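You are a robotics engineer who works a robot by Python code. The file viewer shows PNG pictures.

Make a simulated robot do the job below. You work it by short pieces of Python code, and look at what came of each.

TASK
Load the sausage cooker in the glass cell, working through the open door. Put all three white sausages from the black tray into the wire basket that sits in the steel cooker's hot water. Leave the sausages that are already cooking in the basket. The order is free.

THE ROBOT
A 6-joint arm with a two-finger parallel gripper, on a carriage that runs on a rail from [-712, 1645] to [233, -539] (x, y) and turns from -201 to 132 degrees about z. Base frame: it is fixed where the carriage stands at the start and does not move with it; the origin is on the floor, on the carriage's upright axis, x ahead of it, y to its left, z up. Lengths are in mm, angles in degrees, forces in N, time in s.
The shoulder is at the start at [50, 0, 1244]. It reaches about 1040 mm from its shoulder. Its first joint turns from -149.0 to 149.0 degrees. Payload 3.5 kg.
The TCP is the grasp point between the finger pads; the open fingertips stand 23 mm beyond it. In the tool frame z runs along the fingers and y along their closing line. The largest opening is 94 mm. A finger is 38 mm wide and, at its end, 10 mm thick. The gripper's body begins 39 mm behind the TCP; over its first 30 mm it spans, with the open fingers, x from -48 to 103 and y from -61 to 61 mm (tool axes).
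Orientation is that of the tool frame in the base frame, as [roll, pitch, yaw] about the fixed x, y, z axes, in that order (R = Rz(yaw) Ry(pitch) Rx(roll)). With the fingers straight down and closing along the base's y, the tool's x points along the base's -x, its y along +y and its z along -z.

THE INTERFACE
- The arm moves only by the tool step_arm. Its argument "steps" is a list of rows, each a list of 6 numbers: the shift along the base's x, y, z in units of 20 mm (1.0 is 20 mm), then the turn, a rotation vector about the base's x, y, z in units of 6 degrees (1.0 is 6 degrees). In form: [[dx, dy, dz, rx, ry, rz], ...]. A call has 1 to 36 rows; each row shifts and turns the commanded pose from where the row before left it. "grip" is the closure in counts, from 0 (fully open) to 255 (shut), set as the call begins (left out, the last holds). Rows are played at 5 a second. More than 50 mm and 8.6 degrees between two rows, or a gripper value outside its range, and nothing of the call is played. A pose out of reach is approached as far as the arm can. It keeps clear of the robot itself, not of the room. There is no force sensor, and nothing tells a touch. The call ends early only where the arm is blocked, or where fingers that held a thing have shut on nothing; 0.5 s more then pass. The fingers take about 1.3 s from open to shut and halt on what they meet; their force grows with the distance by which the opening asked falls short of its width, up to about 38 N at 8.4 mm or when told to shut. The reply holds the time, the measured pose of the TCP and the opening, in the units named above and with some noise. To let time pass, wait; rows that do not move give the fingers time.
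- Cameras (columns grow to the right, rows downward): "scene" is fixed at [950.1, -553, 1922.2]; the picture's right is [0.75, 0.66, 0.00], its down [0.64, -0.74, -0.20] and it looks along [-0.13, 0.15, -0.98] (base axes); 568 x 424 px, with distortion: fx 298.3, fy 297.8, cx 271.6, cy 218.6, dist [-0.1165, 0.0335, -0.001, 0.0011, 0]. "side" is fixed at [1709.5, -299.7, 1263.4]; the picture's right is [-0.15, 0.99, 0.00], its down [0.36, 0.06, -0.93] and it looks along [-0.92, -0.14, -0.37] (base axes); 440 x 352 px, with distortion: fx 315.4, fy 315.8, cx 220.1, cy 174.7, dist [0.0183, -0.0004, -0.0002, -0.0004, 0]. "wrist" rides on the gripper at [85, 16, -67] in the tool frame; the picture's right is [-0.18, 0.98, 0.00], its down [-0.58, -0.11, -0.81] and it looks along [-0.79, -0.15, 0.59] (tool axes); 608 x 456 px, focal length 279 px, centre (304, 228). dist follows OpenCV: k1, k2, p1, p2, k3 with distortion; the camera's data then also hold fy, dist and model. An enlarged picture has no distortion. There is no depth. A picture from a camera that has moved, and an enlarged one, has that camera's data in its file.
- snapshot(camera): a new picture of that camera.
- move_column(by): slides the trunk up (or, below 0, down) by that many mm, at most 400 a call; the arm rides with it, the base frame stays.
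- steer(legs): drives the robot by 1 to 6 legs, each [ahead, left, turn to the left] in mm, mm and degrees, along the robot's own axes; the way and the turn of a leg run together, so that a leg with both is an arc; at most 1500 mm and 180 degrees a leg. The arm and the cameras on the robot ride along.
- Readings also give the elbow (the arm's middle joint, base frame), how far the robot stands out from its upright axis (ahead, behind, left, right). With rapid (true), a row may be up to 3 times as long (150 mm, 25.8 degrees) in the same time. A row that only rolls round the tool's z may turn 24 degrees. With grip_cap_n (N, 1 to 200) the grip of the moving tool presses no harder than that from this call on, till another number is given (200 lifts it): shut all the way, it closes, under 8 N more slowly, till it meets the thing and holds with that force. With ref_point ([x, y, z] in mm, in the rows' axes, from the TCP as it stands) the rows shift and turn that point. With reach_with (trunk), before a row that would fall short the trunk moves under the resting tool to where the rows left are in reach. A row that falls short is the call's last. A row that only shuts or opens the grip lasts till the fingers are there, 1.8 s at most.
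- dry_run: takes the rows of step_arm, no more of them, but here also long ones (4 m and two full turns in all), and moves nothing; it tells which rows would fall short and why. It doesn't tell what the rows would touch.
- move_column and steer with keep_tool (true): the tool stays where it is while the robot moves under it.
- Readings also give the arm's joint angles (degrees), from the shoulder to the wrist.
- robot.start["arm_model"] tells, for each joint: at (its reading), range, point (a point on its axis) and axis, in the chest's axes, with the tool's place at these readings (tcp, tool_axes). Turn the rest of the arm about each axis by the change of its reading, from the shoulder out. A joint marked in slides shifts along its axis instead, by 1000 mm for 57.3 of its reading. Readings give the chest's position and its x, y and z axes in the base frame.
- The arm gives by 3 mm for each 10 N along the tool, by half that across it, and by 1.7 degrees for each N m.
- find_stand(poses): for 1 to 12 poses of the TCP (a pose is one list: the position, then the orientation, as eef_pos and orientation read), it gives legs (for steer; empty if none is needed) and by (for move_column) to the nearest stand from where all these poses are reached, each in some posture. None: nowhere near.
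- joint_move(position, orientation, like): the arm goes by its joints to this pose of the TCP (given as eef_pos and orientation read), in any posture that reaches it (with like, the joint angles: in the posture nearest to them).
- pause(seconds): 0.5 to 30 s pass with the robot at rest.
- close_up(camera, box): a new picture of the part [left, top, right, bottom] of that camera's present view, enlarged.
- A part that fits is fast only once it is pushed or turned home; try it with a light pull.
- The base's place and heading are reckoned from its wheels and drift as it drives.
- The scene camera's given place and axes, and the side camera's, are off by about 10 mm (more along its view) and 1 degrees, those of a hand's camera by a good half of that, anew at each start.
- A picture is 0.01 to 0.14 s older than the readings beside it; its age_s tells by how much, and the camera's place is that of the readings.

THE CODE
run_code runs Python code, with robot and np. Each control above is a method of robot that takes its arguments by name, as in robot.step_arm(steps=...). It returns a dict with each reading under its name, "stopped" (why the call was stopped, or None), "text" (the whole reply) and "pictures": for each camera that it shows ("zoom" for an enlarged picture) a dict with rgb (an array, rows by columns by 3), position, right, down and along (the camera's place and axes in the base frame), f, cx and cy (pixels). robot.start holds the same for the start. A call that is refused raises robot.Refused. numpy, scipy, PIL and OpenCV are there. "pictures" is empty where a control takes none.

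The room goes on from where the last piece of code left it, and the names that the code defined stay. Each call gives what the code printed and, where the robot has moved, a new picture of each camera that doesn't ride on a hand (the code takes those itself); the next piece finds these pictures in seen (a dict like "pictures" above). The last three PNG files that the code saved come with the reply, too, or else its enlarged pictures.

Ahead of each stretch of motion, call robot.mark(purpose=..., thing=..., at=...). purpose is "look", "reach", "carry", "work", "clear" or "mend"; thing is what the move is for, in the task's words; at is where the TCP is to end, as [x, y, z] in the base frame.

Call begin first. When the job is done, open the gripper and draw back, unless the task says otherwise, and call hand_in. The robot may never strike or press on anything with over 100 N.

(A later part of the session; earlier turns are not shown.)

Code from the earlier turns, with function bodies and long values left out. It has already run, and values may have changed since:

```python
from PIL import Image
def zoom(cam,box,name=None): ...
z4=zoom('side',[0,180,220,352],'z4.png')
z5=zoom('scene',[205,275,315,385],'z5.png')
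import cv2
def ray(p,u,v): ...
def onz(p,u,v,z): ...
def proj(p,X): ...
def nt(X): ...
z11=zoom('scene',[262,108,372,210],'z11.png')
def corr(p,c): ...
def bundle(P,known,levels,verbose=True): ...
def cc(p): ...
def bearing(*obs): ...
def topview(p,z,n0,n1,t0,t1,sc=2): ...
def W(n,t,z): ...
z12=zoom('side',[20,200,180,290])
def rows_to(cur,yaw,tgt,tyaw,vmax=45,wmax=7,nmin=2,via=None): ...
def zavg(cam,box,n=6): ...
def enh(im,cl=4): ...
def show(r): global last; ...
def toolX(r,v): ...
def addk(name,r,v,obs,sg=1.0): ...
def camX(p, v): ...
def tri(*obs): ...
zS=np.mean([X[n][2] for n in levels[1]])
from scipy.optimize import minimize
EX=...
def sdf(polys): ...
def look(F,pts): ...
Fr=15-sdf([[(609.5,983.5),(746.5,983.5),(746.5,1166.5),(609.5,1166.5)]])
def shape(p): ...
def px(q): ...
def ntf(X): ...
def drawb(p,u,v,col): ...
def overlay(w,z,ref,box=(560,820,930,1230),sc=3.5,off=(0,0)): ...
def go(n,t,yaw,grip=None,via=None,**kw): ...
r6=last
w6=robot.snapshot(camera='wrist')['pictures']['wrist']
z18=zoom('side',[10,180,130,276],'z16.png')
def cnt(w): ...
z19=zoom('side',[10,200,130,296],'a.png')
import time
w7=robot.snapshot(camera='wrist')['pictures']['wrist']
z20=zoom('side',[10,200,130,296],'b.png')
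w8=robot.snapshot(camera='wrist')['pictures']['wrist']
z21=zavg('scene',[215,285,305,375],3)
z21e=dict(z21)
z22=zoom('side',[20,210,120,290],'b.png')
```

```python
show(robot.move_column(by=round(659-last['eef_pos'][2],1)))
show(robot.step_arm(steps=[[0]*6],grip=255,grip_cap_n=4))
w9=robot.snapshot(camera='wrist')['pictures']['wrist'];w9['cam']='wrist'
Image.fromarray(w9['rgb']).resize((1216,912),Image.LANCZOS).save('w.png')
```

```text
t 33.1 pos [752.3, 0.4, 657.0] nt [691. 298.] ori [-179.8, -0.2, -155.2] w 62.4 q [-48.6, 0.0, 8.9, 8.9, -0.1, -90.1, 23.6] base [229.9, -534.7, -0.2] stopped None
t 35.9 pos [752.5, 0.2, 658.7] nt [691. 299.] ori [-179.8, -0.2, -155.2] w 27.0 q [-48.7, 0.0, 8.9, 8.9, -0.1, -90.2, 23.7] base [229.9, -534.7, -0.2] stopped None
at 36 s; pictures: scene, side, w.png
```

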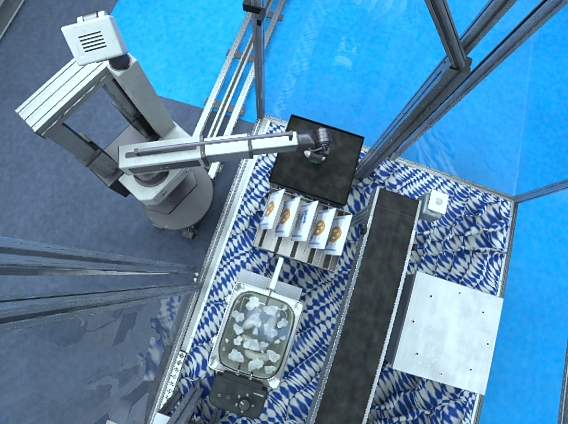

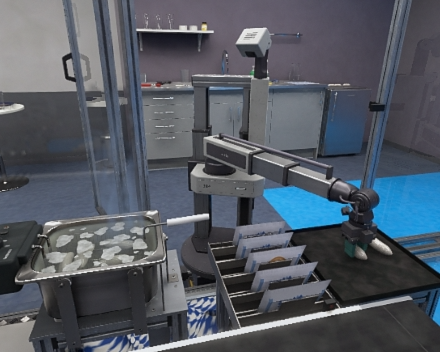

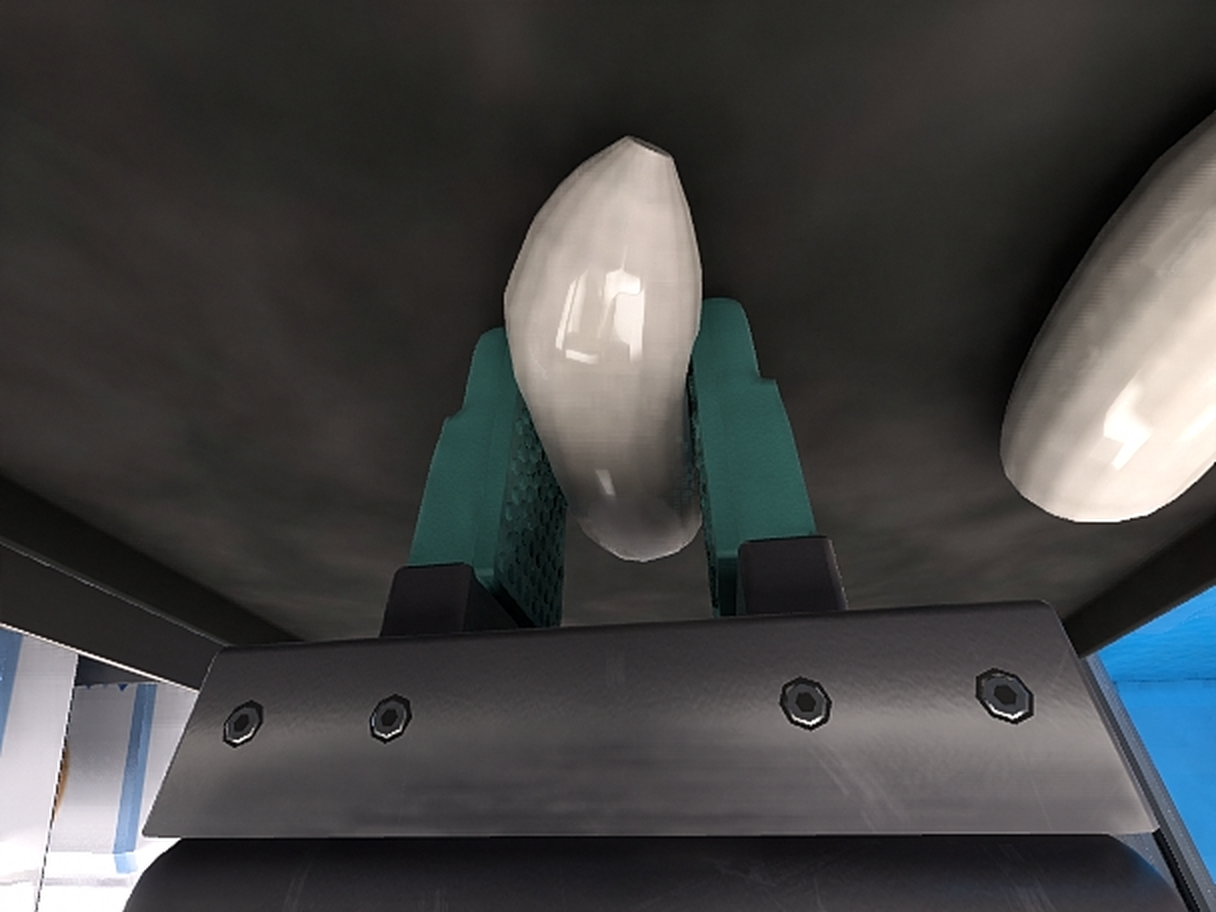

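```python
EX['N1']=[(655,1152),(659,1146),(672,1142),(695,1143),(715,1142),(735,1136),(748,1137),(755,1143),(748,1158),(733,1168),(710,1173),(680,1173),(665,1166)]
Fe=sdf(EX.values())
def best(p0,rm=3):
    f=lambda p:-min(look(Fe,shape(p)).min(),look(Fr,shape(p)).min()-rm)
    p0=np.array(p0,float)
    o_=minimize(f,p0,method='Nelder-Mead',options=dict(initial_simplex=p0+np.vstack([np.zeros(3),np.diag([3,3,5])])))
    return o_.x.round(1),look(Fe,shape(o_.x)).min().round(1),look(Fr,shape(o_.x)).min().round(1)
im=topview(z21e,757,560,800,940,1220,4)
for p0 in [(613,1128,81),(617,1134,70),(620,1138,60),(618,1131,-92),(682,1040,89),(683,1058,82),(684,1020,100),(680,1053,-71),(615,1012,110)]:
    b=best(p0);print(p0,b)
for p in [best((617,1134,70))[0],best((682,1040,89))[0]]:
    cv2.polylines(im,[np.round((shape(p)-[560,940])*4).astype('i4')],True,(255,255,0),1)
Image.fromarray(im).save('tv.png')
w9=robot.snapshot(camera='wrist')['pictures']['wrist'];w9['cam']='wrist'
Image.fromarray(w9['rgb']).resize((1216,912),Image.LANCZOS).save('w.png')
```

```text
(613, 1128, 81) (array([ 623.1, 1133.7,   61.9]), np.float64(-0.1), np.float64(2.9))
(617, 1134, 70) (array([ 623.6, 1136.6,   62.5]), np.float64(0.7), np.float64(3.7))
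(620, 1138, 60) (array([ 623.7, 1137.6,   62.7]), np.float64(0.8), np.float64(3.8))
(618, 1131, -92) (array([ 620.9, 1129. ,  -96.6]), np.float64(-0.4), np.float64(2.6))
(682, 1040, 89) (array([ 682.2, 1039.8,   89.5]), np.float64(0.7), np.float64(22.5))
(683, 1058, 82) (array([ 682.7, 1057.8,   83.7]), np.float64(0.8), np.float64(40.0))
(684, 1020, 100) (array([ 683.1, 1022.5,   96.8]), np.float64(0.5), np.float64(6.0))
(680, 1053, -71) (array([ 679.5, 1053.1,  -69.5]), np.float64(0.9), np.float64(35.5))
(615, 1012, 110) (array([ 616.6, 1013. ,  109.6]), np.float64(-2.1), np.float64(0.9))
at 36 s; pictures: tv.png, w.png
```

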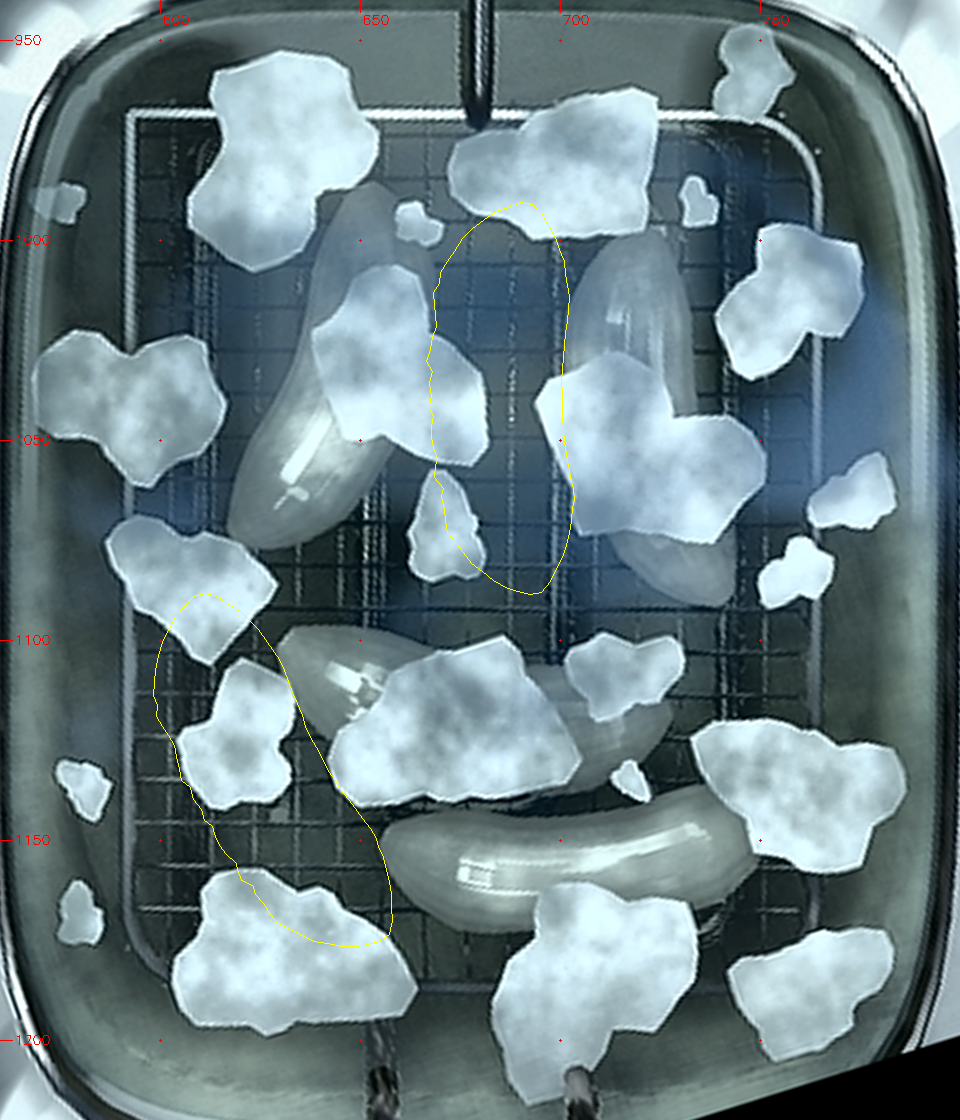

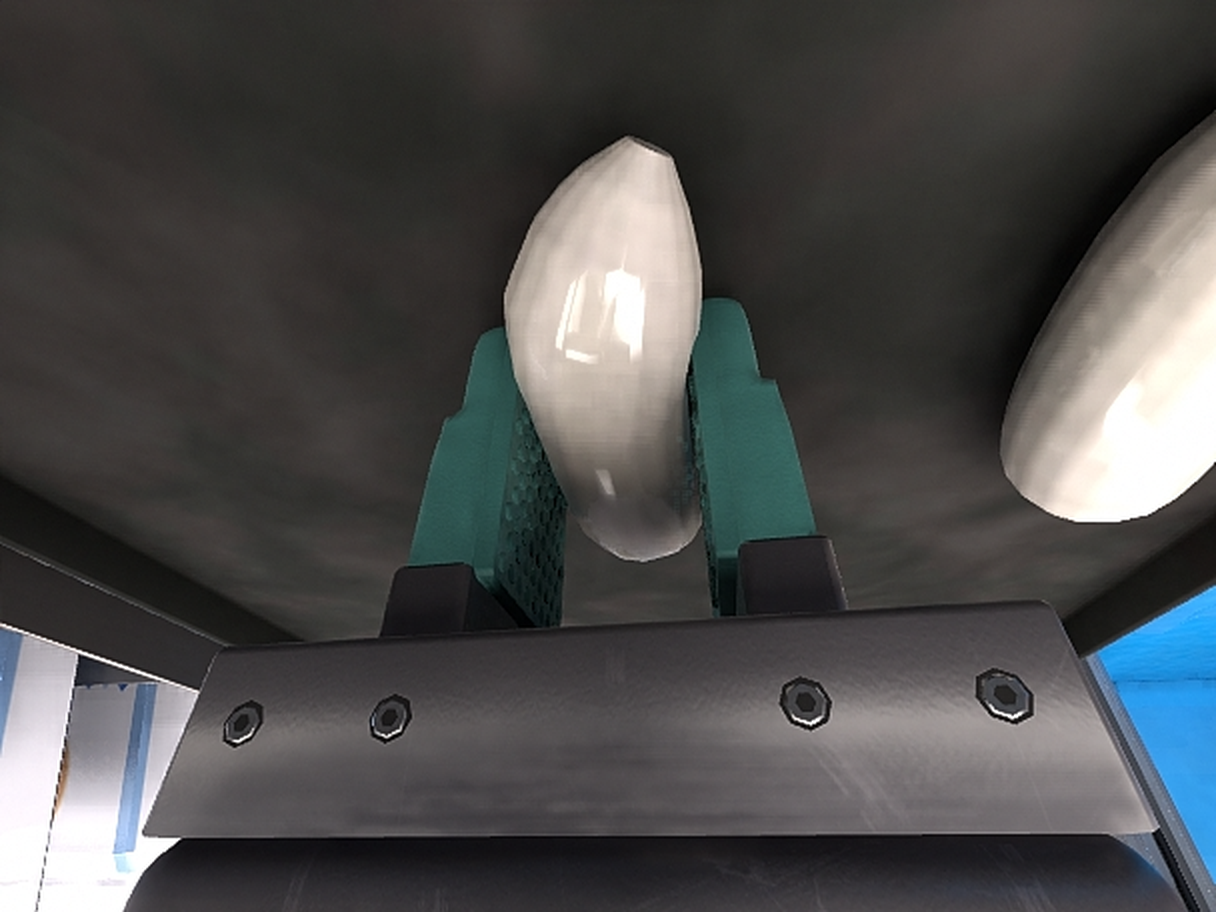

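```python
robot.mark(purpose='carry',thing='second white sausage to the wire basket',at=W(627,1138,810).round(1).tolist())
show(robot.move_column(by=236))
if not last['stopped'] and 20<last['width']<36:
    go(627,1138,142.2,vmax=45)
r10=last
w10=robot.snapshot(camera='wrist')['pictures']['wrist'];w10['cam']='wrist'
Image.fromarray(w10['rgb']).resize((1216,912),Image.LANCZOS).save('w.png')
Image.fromarray(overlay(w10,780.5,z5,box=(540,780,1050,1280),sc=4)).save('ov.png')
z23=zoom('side',[10,160,130,256],'z16.png');z23['cam']='side'
```

```text
t 38.9 pos [753.2, 0.3, 894.7] nt [691. 299.] ori [-179.8, -0.2, -155.2] w 26.7 q [-48.6, 0.0, 9.0, 9.0, -0.1, -90.1, 23.7] base [229.9, -534.7, -0.2] stopped None
t 45.2 pos [1026.2, -795.2, 893.8] nt [ 626. 1137.] ori [179.9, 0.0, 142.2] w 26.7 q [19.2, 0.0, 11.2, 11.2, -0.1, -89.9, 18.5] base [229.9, -534.7, -0.2] stopped None
z16.png (351, 440, 3) 1156.8 766.6 53.7
at 45 s; pictures: scene, side, w.png, ov.png, z16.png
```

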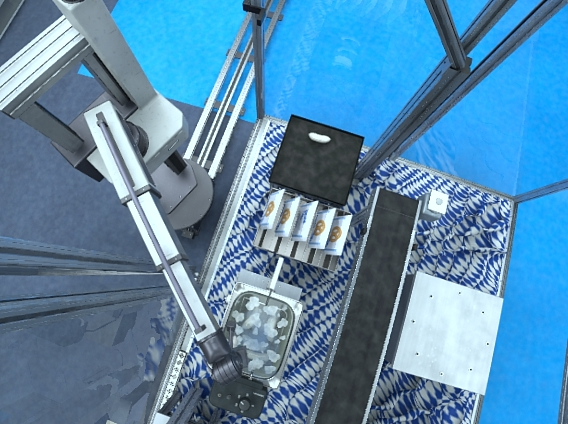

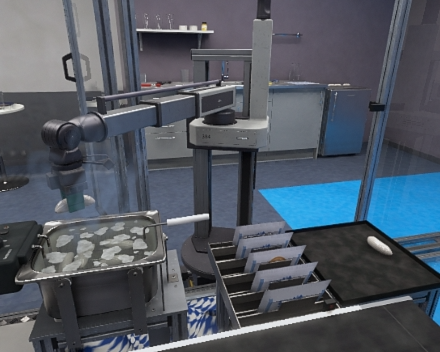

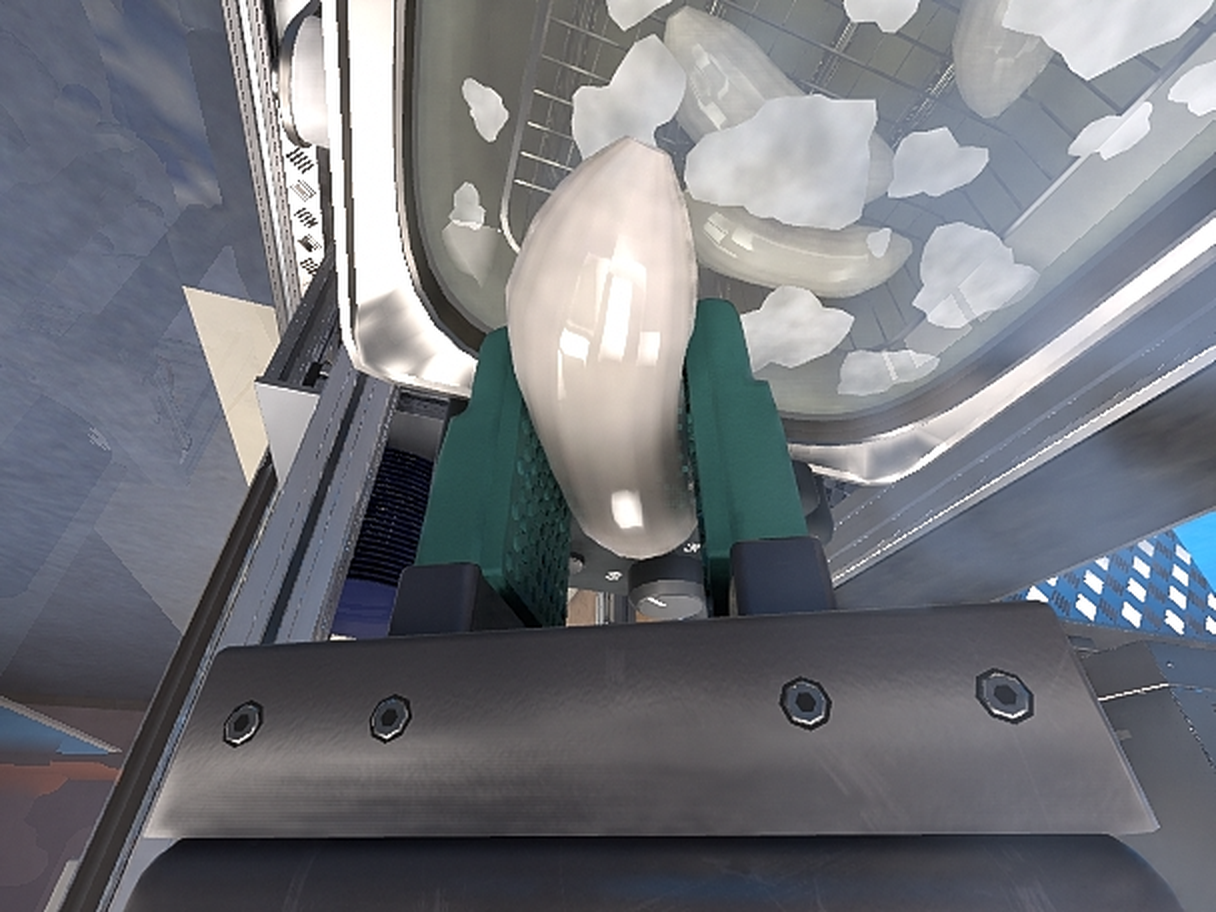

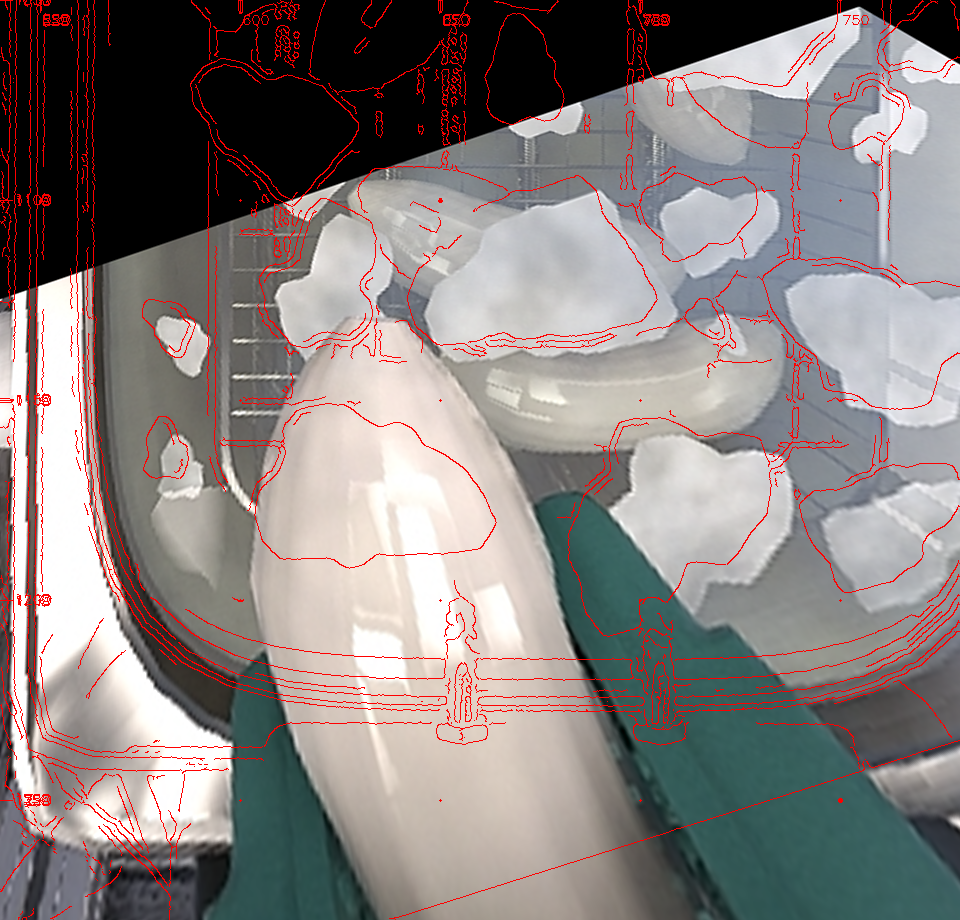

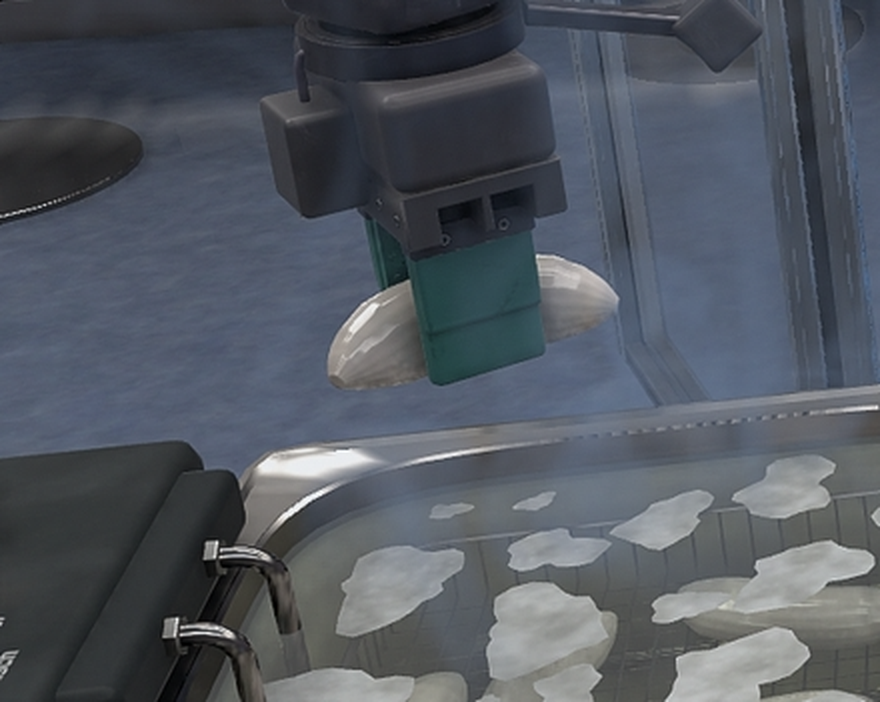

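```python
for uv in [(335,381),(619,302)]: print('tip',ntf(onz(cc(z23),uv[0]/2,uv[1]/2,880)).round(1))
show(robot.move_column(by=round(810-last['eef_pos'][2],1)))
z24=zoom('side',[10,190,130,286],'a.png')
robot.mark(purpose='clear',thing='second white sausage in the wire basket',at=W(627,1138,885).round(1).tolist())
show(robot.step_arm(steps=[[0]*6],grip=cnt(47)))
show(robot.move_column(by=75))
w11=robot.snapshot(camera='wrist')['pictures']['wrist'];w11['cam']='wrist'
Image.fromarray(w11['rgb']).resize((1216,912),Image.LANCZOS).save('w.png')
z25=zoom('side',[10,190,130,286],'b.png')
```

```text
tip [ 661.2 1170.4]
tip [ 619.7 1083.9]
t 46.8 pos [1025.4, -795.7, 811.3] nt [ 625. 1137.] ori [179.9, 0.0, 142.2] w 26.7 q [19.2, 0.0, 11.2, 11.2, -0.1, -89.9, 18.4] base [229.9, -534.7, -0.2] stopped None
a.png (351, 440, 3) 1156.8 766.4 -55.7
t 47.5 pos [1025.5, -795.7, 811.3] nt [ 625. 1138.] ori [179.9, 0.0, 142.2] w 47.0 q [19.2, 0.0, 11.2, 11.2, -0.1, -89.9, 18.4] base [229.9, -534.7, -0.2] stopped None
t 48.9 pos [1025.7, -794.9, 887.3] nt [ 626. 1137.] ori [179.9, 0.0, 142.2] w 47.0 q [19.2, 0.0, 11.2, 11.2, -0.1, -89.9, 18.4] base [229.9, -534.7, -0.2] stopped None
b.png (351, 440, 3) 1156.8 766.4 -55.7
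at 49 s; pictures: scene, side, a.png, w.png, b.png
```

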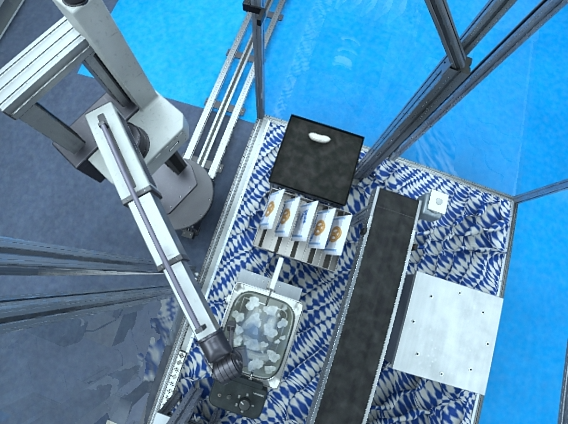

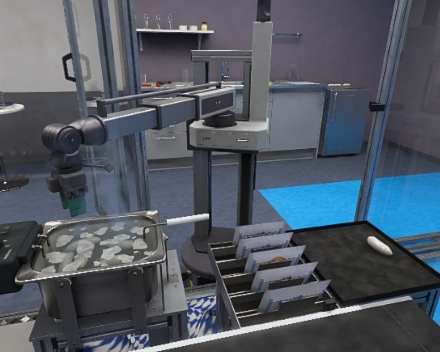

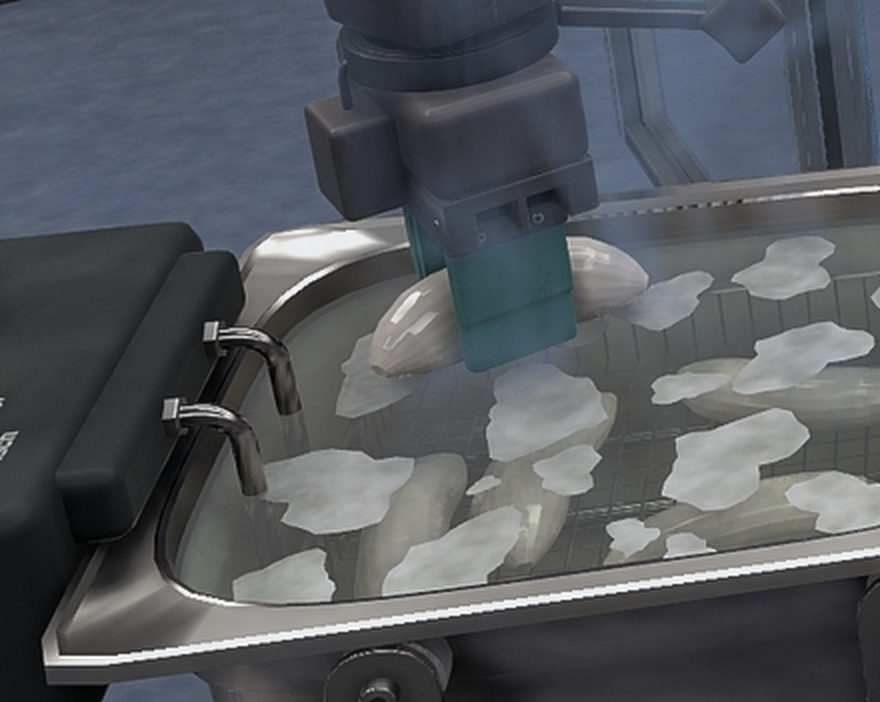

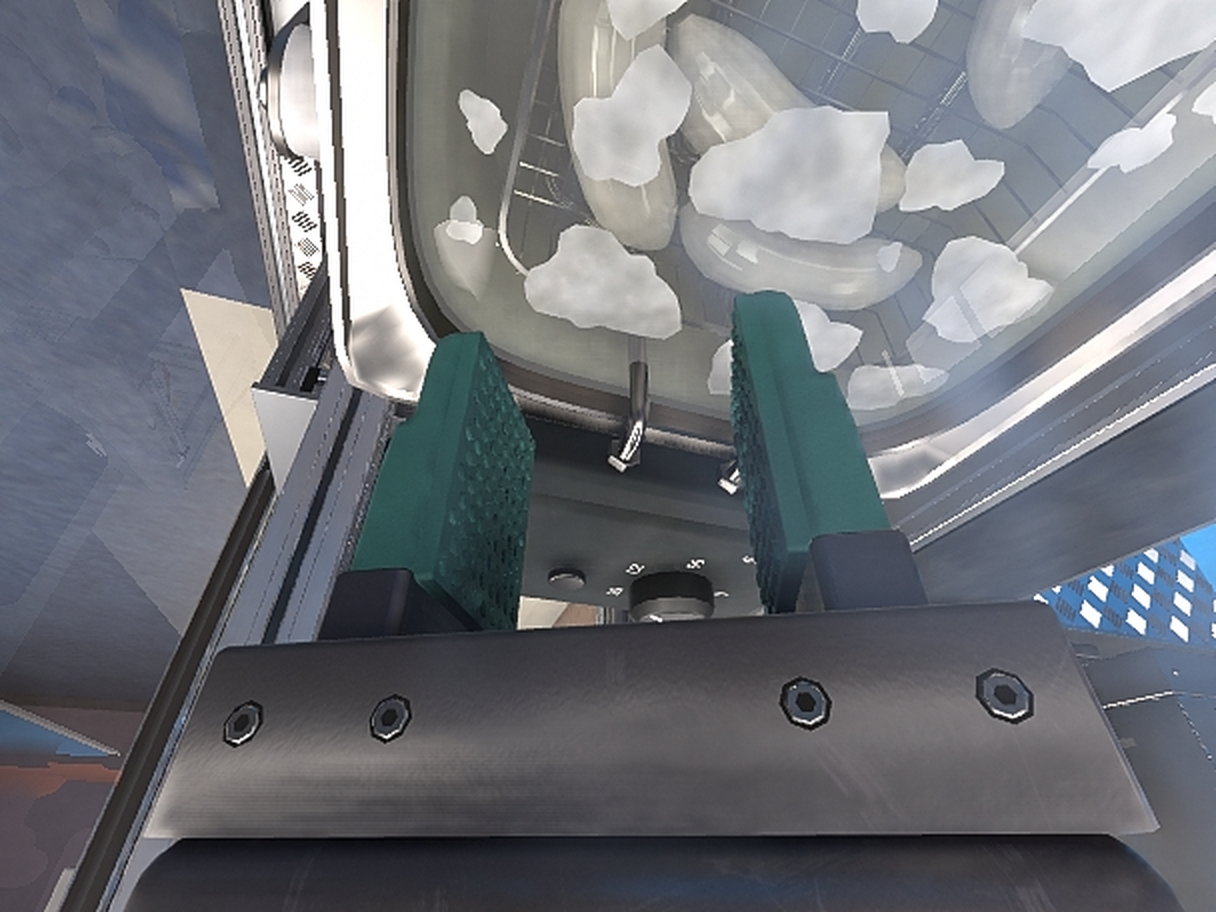

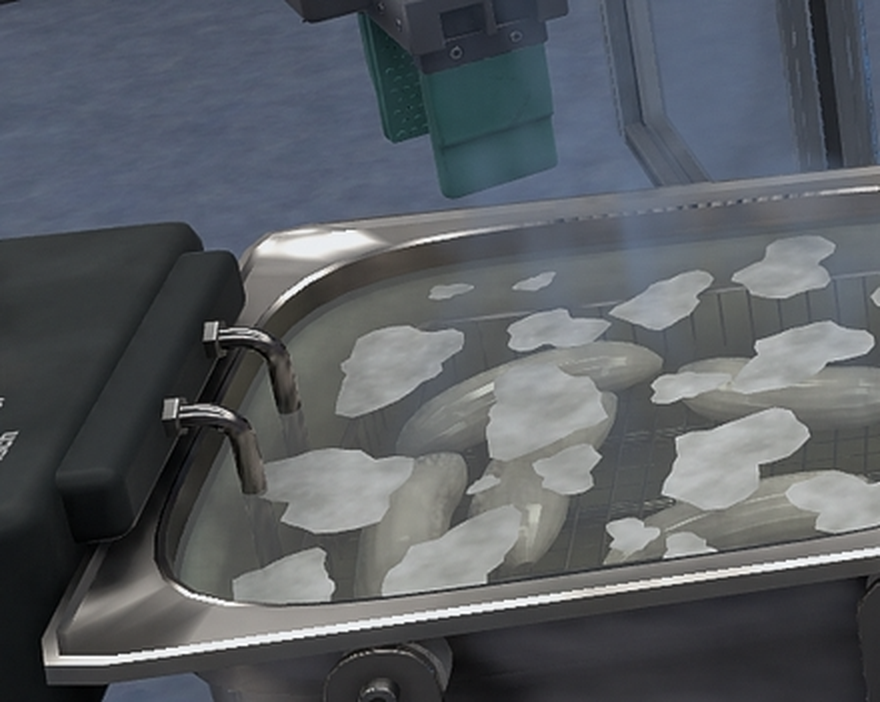

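```python
robot.mark(purpose='reach',thing='third white sausage on the black tray',at=W(686,204.5,659).round(1).tolist())
go(686,204.5,-152.2,grip=cnt(60),vmax=48)
w12=robot.snapshot(camera='wrist')['pictures']['wrist'];w12['cam']='wrist'
Image.fromarray(overlay(w12,zS,z11,box=(620,900,110,380),sc=2.5)).save('ov.png')
z26=zavg('scene',[215,285,305,375],3);z26e=dict(z26);z26e['rgb']=enh(z26['rgb'],3)
Image.fromarray(topview(z26e,757,560,800,940,1220,4)).save('tv.png')
```

```text
t 55.3 pos [711.2, 84.5, 883.5] nt [686. 205.] ori [-179.9, -0.2, -152.3] w 59.8 q [-55.2, 0.0, 10.1, 10.1, -0.1, -90.1, 27.4] base [229.9, -534.7, -0.2] stopped None
at 55 s; pictures: scene, side, ov.png, tv.png
```

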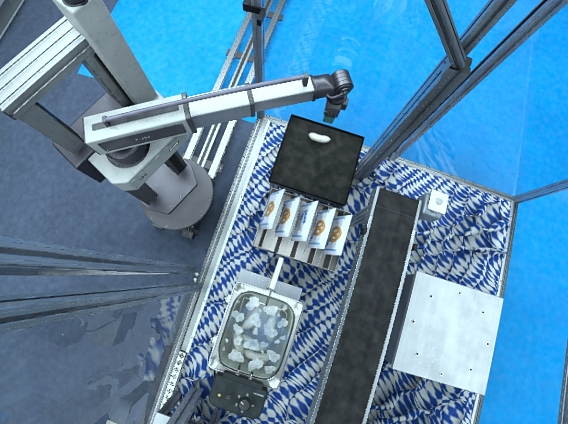

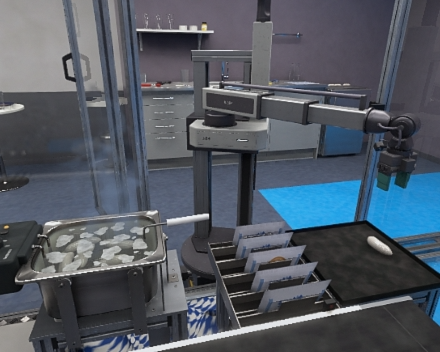

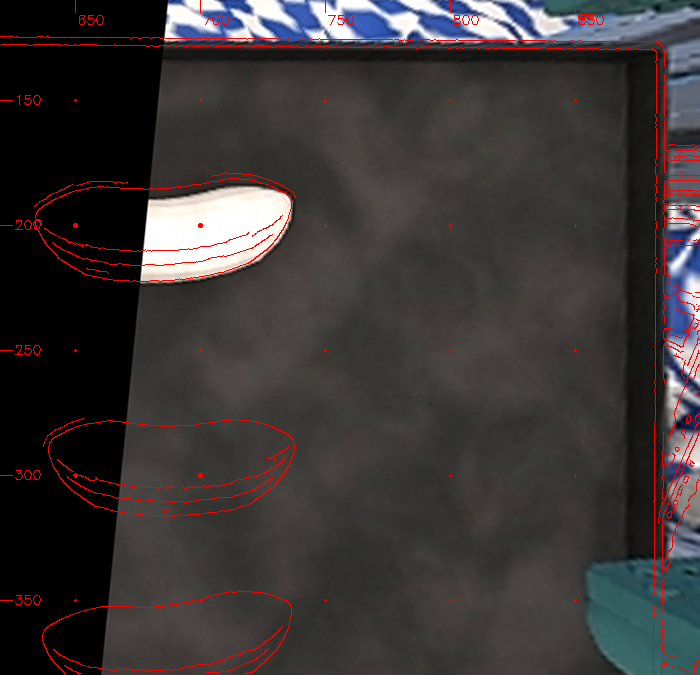

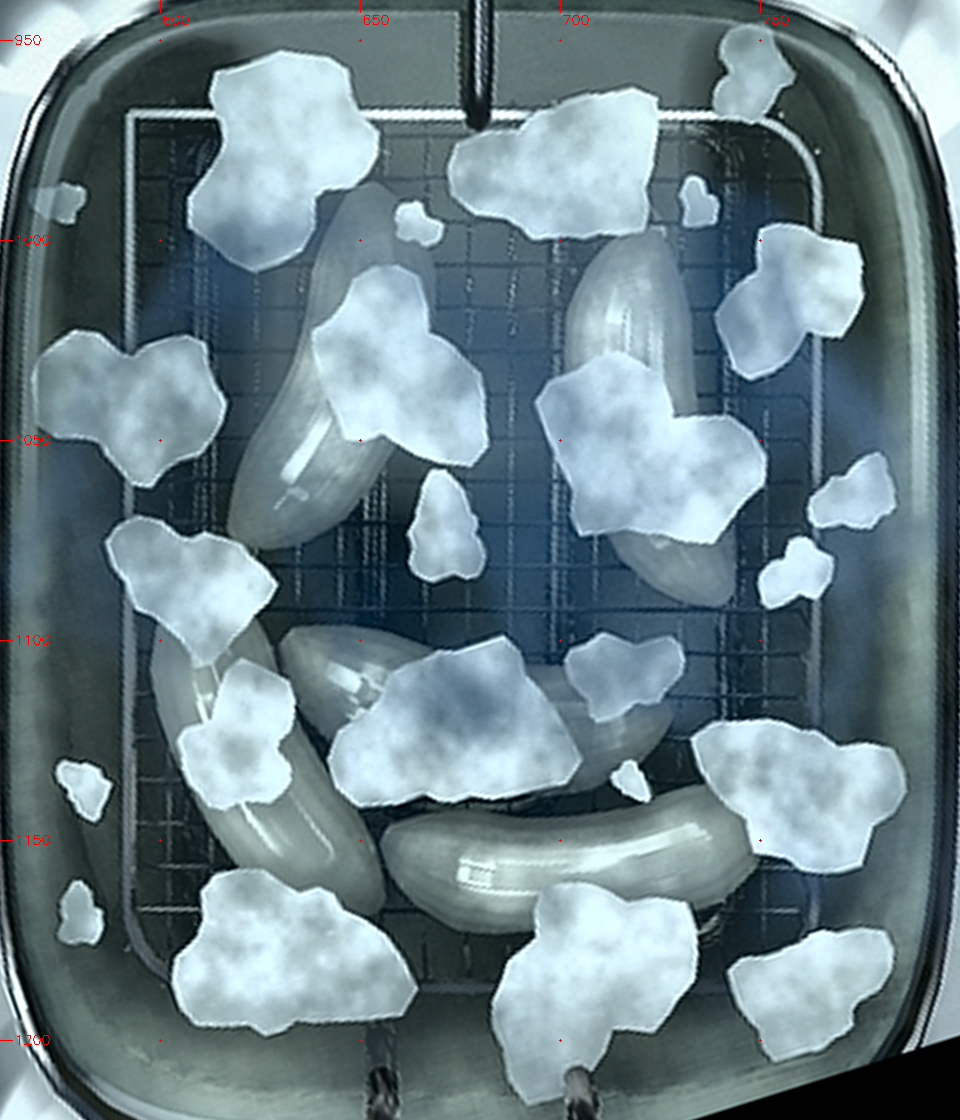

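```python
show(robot.move_column(by=round(658-last['eef_pos'][2],1)))
show(robot.step_arm(steps=[[0]*6],grip=255,grip_cap_n=4))
if 22<last['width']<32:
    robot.mark(purpose='carry',thing='third white sausage to the wire basket',at=W(684,1056,810).round(1).tolist())
    show(robot.move_column(by=236))
    if not last['stopped'] and 20<last['width']<36:
        go(684,1056,119.3,vmax=45)
r13=last
w13=robot.snapshot(camera='wrist')['pictures']['wrist'];w13['cam']='wrist'
Image.fromarray(w13['rgb']).resize((1216,912),Image.LANCZOS).save('w.png')
Image.fromarray(overlay(w13,780.5,z5,box=(560,800,970,1200),sc=4)).save('ov.png')
z27=zoom('side',[50,170,170,266],'z16.png');z27['cam']='side'
```

```text
t 58.2 pos [710.7, 84.9, 659.3] nt [686. 204.] ori [-179.9, -0.2, -152.3] w 59.8 q [-55.2, 0.0, 10.1, 10.1, 0.0, -90.1, 27.4] base [229.9, -534.7, -0.2] stopped None
t 60.8 pos [710.7, 84.8, 659.3] nt [686. 204.] ori [-179.9, -0.1, -152.3] w 27.5 q [-55.2, 0.0, 10.1, 10.1, 0.0, -90.1, 27.4] base [229.9, -534.7, -0.2] stopped None
t 63.8 pos [711.6, 85.2, 896.2] nt [687. 204.] ori [-179.9, -0.2, -152.3] w 26.8 q [-55.2, 0.0, 10.1, 10.1, 0.0, -90.1, 27.4] base [229.9, -534.7, -0.2] stopped None
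t 70.1 pos [1047.4, -697.9, 896.2] nt [ 684. 1056.] ori [-180.0, -0.2, 119.2] w 26.8 q [12.0, 0.0, 11.0, 11.0, 0.1, -90.0, 48.6] base [229.9, -534.7, -0.2] stopped None
z16.png (351, 440, 3) 1155.9 621.3 17.0
at 70 s; pictures: scene, side, w.png, ov.png, z16.png
```

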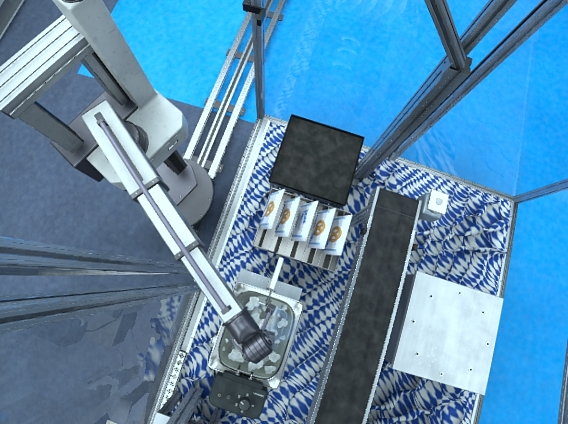

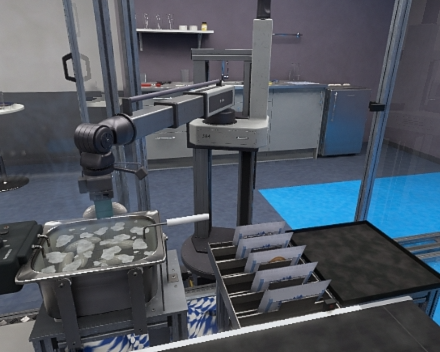

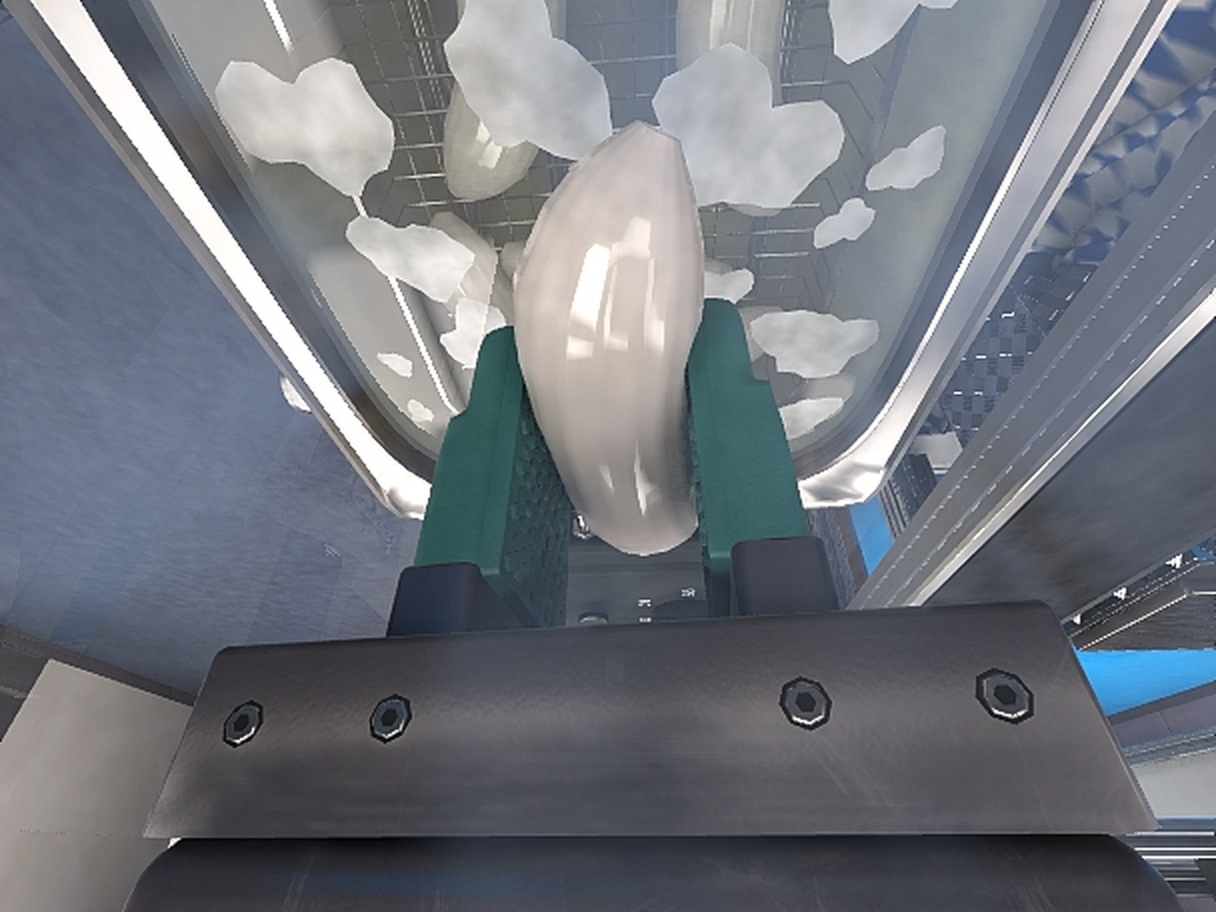

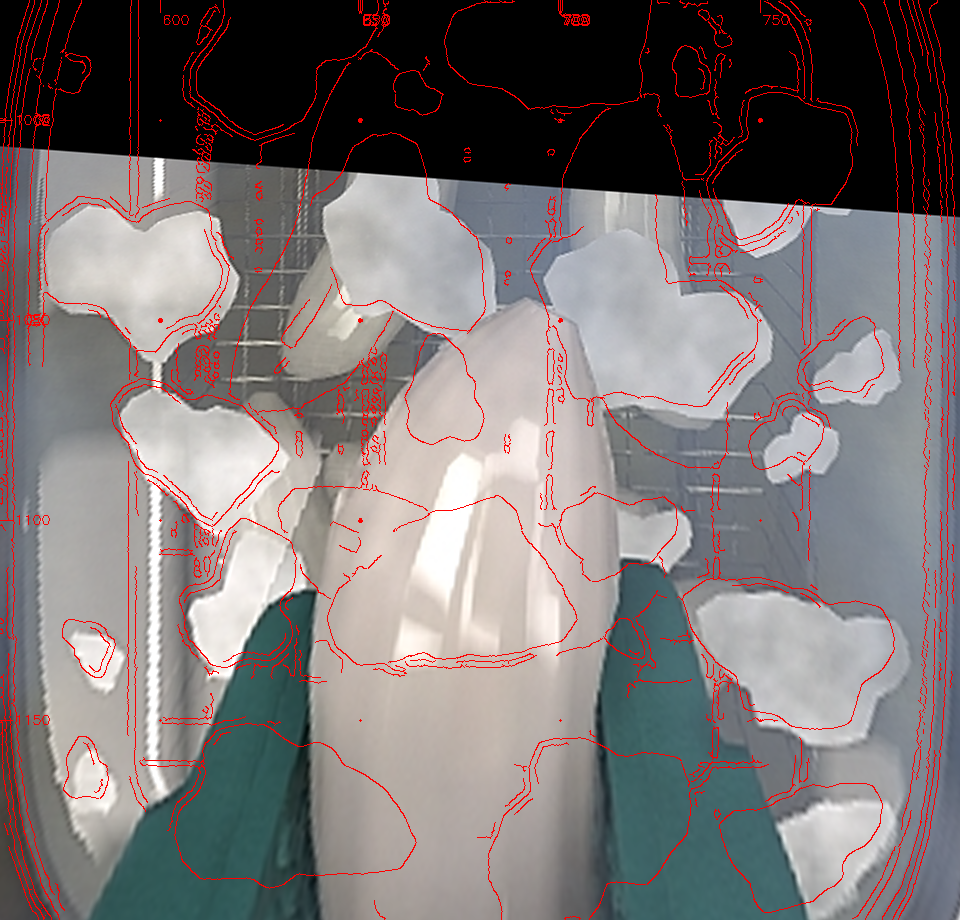

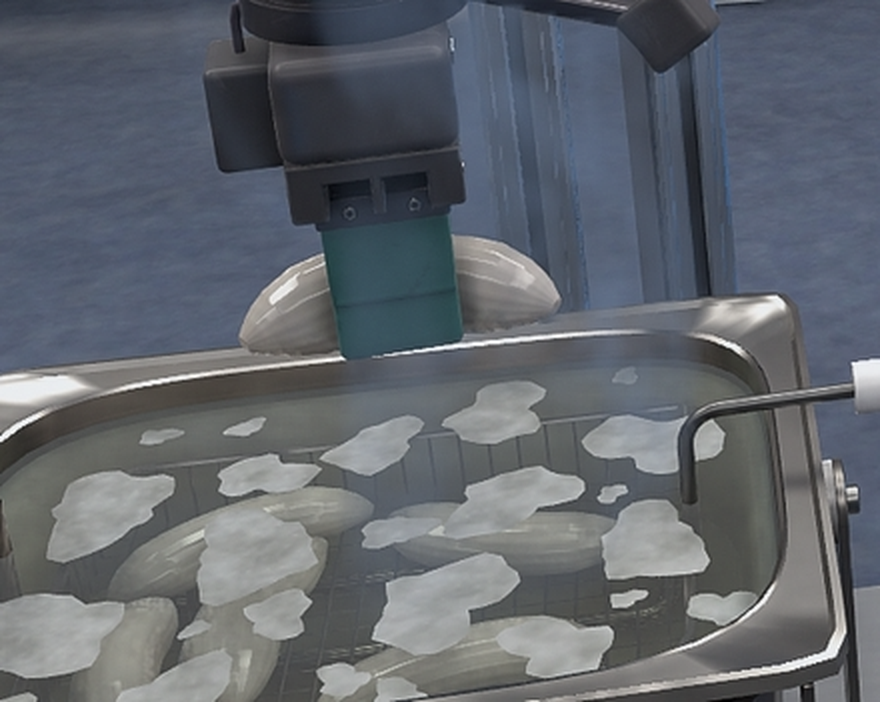

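```python
show(robot.move_column(by=round(810-last['eef_pos'][2],1)))
z28=zoom('side',[50,190,170,286],'a.png')
robot.mark(purpose='clear',thing='third white sausage in the wire basket',at=W(684,1056,900).round(1).tolist())
show(robot.step_arm(steps=[[0]*6],grip=cnt(47)))
show(robot.move_column(by=90))
w14=robot.snapshot(camera='wrist')['pictures']['wrist'];w14['cam']='wrist'
Image.fromarray(w14['rgb']).resize((1216,912),Image.LANCZOS).save('w.png')
z29=zoom('side',[40,190,160,286],'b.png')
```

```text
t 71.7 pos [1046.6, -698.6, 810.0] nt [ 683. 1057.] ori [-180.0, -0.1, 119.2] w 26.8 q [12.0, 0.0, 11.0, 11.0, 0.0, -90.0, 48.6] base [229.9, -534.7, -0.2] stopped None
a.png (351, 440, 3) 1156.8 621.6 -56.0
t 72.7 pos [1046.5, -698.6, 810.1] nt [ 683. 1057.] ori [-180.0, -0.1, 119.2] w 47.1 q [12.0, 0.0, 11.0, 11.0, 0.0, -90.0, 48.5] base [229.9, -534.7, -0.2] stopped None
t 74.3 pos [1046.6, -698.7, 901.1] nt [ 683. 1057.] ori [-180.0, -0.1, 119.2] w 47.1 q [12.0, 0.0, 11.0, 11.0, 0.0, -90.0, 48.6] base [229.9, -534.7, -0.2] stopped None
b.png (351, 440, 3) 1156.8 657.8 -56.0
at 74 s; pictures: scene, side, a.png, w.png, b.png
```

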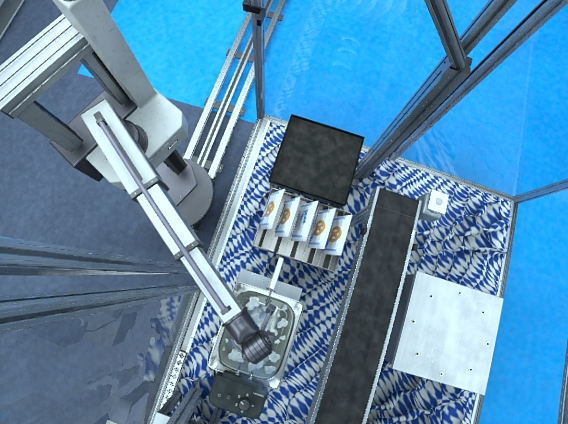

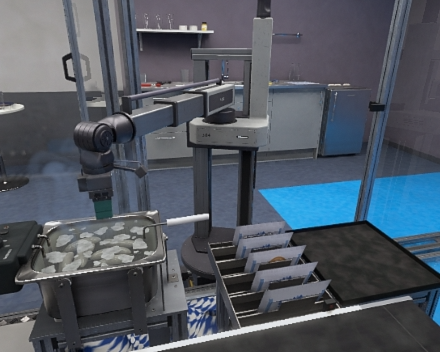

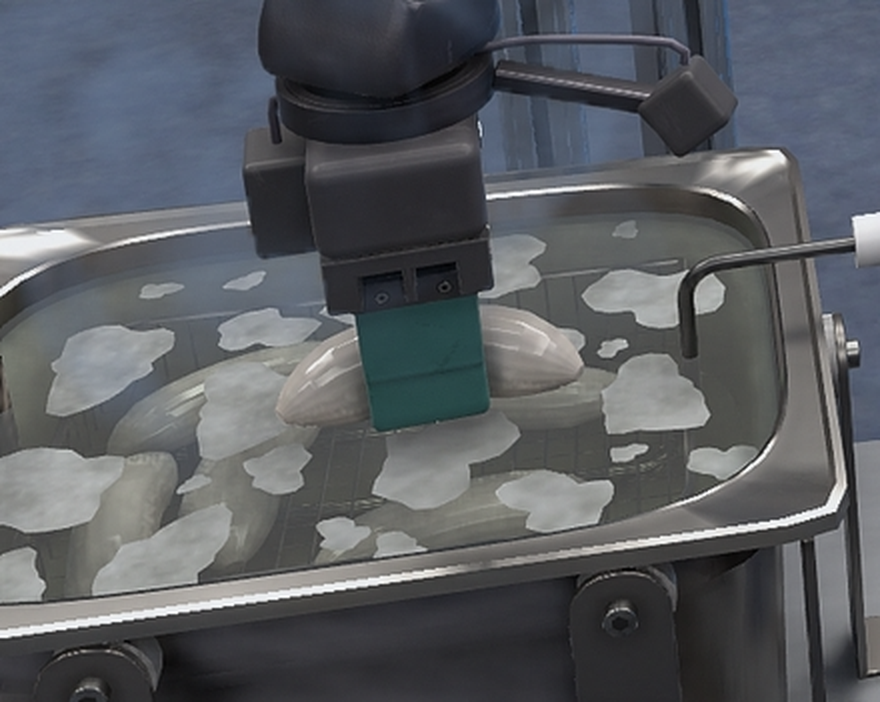

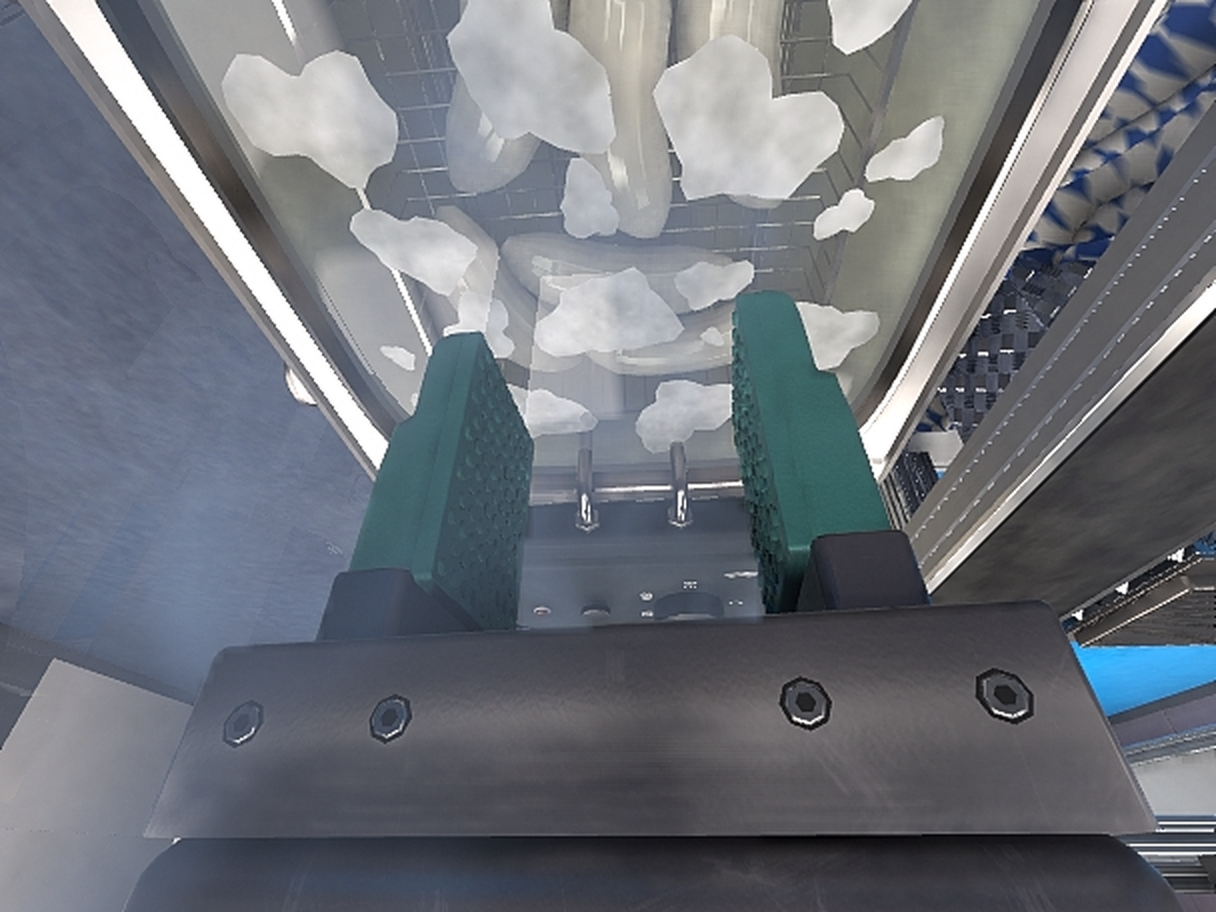

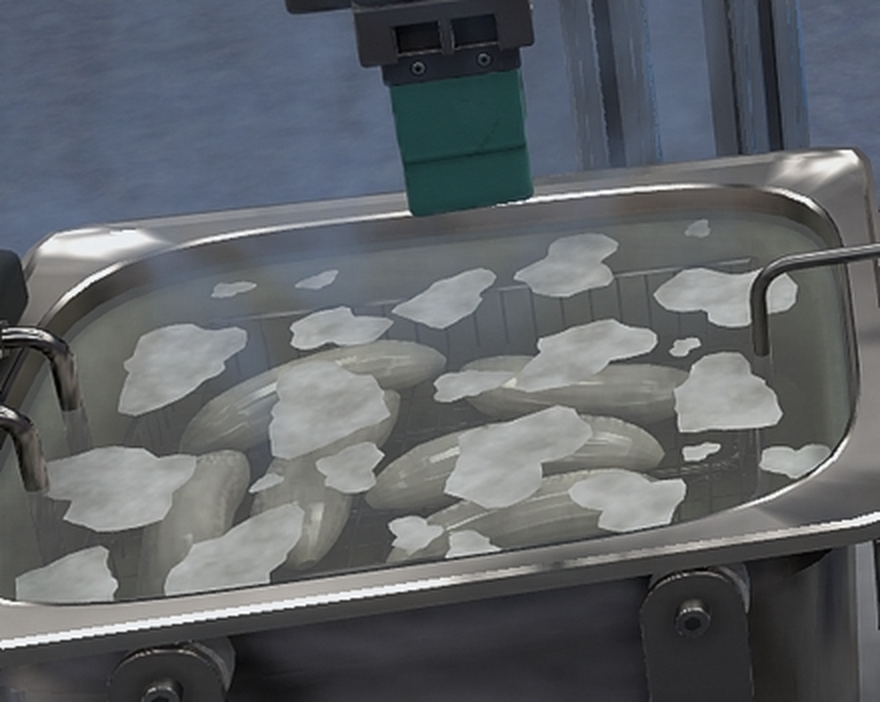

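```python
robot.mark(purpose='clear',thing='sausage cooker',at=W(450,700,901).round(1).tolist())
go(450,700,141,grip=0,vmax=48)
z30=zavg('scene',[215,285,305,375],3);z30e=dict(z30);z30e['rgb']=enh(z30['rgb'],3)
Image.fromarray(topview(z30e,757,560,800,940,1220,4)).save('tv.png')
z31=zoom('side',[20,190,180,300],'b.png')
z32=zoom('scene',[180,100,400,424],'a.png')
```

```text
t 77.5 pos [690.5, -462.0, 899.8] nt [450. 698.] ori [179.9, -0.2, 141.1] w 94.2 q [-9.7, 0.0, 0.5, 0.5, 0.1, -90.0, 48.4] base [229.9, -534.7, -0.2] stopped None
b.png (351, 440, 3) 875.5 550.9 -19.0
a.png (421, 568, 3) 364.5 259.6 150.4
at 78 s; pictures: scene, side, tv.png, b.png, a.png
```

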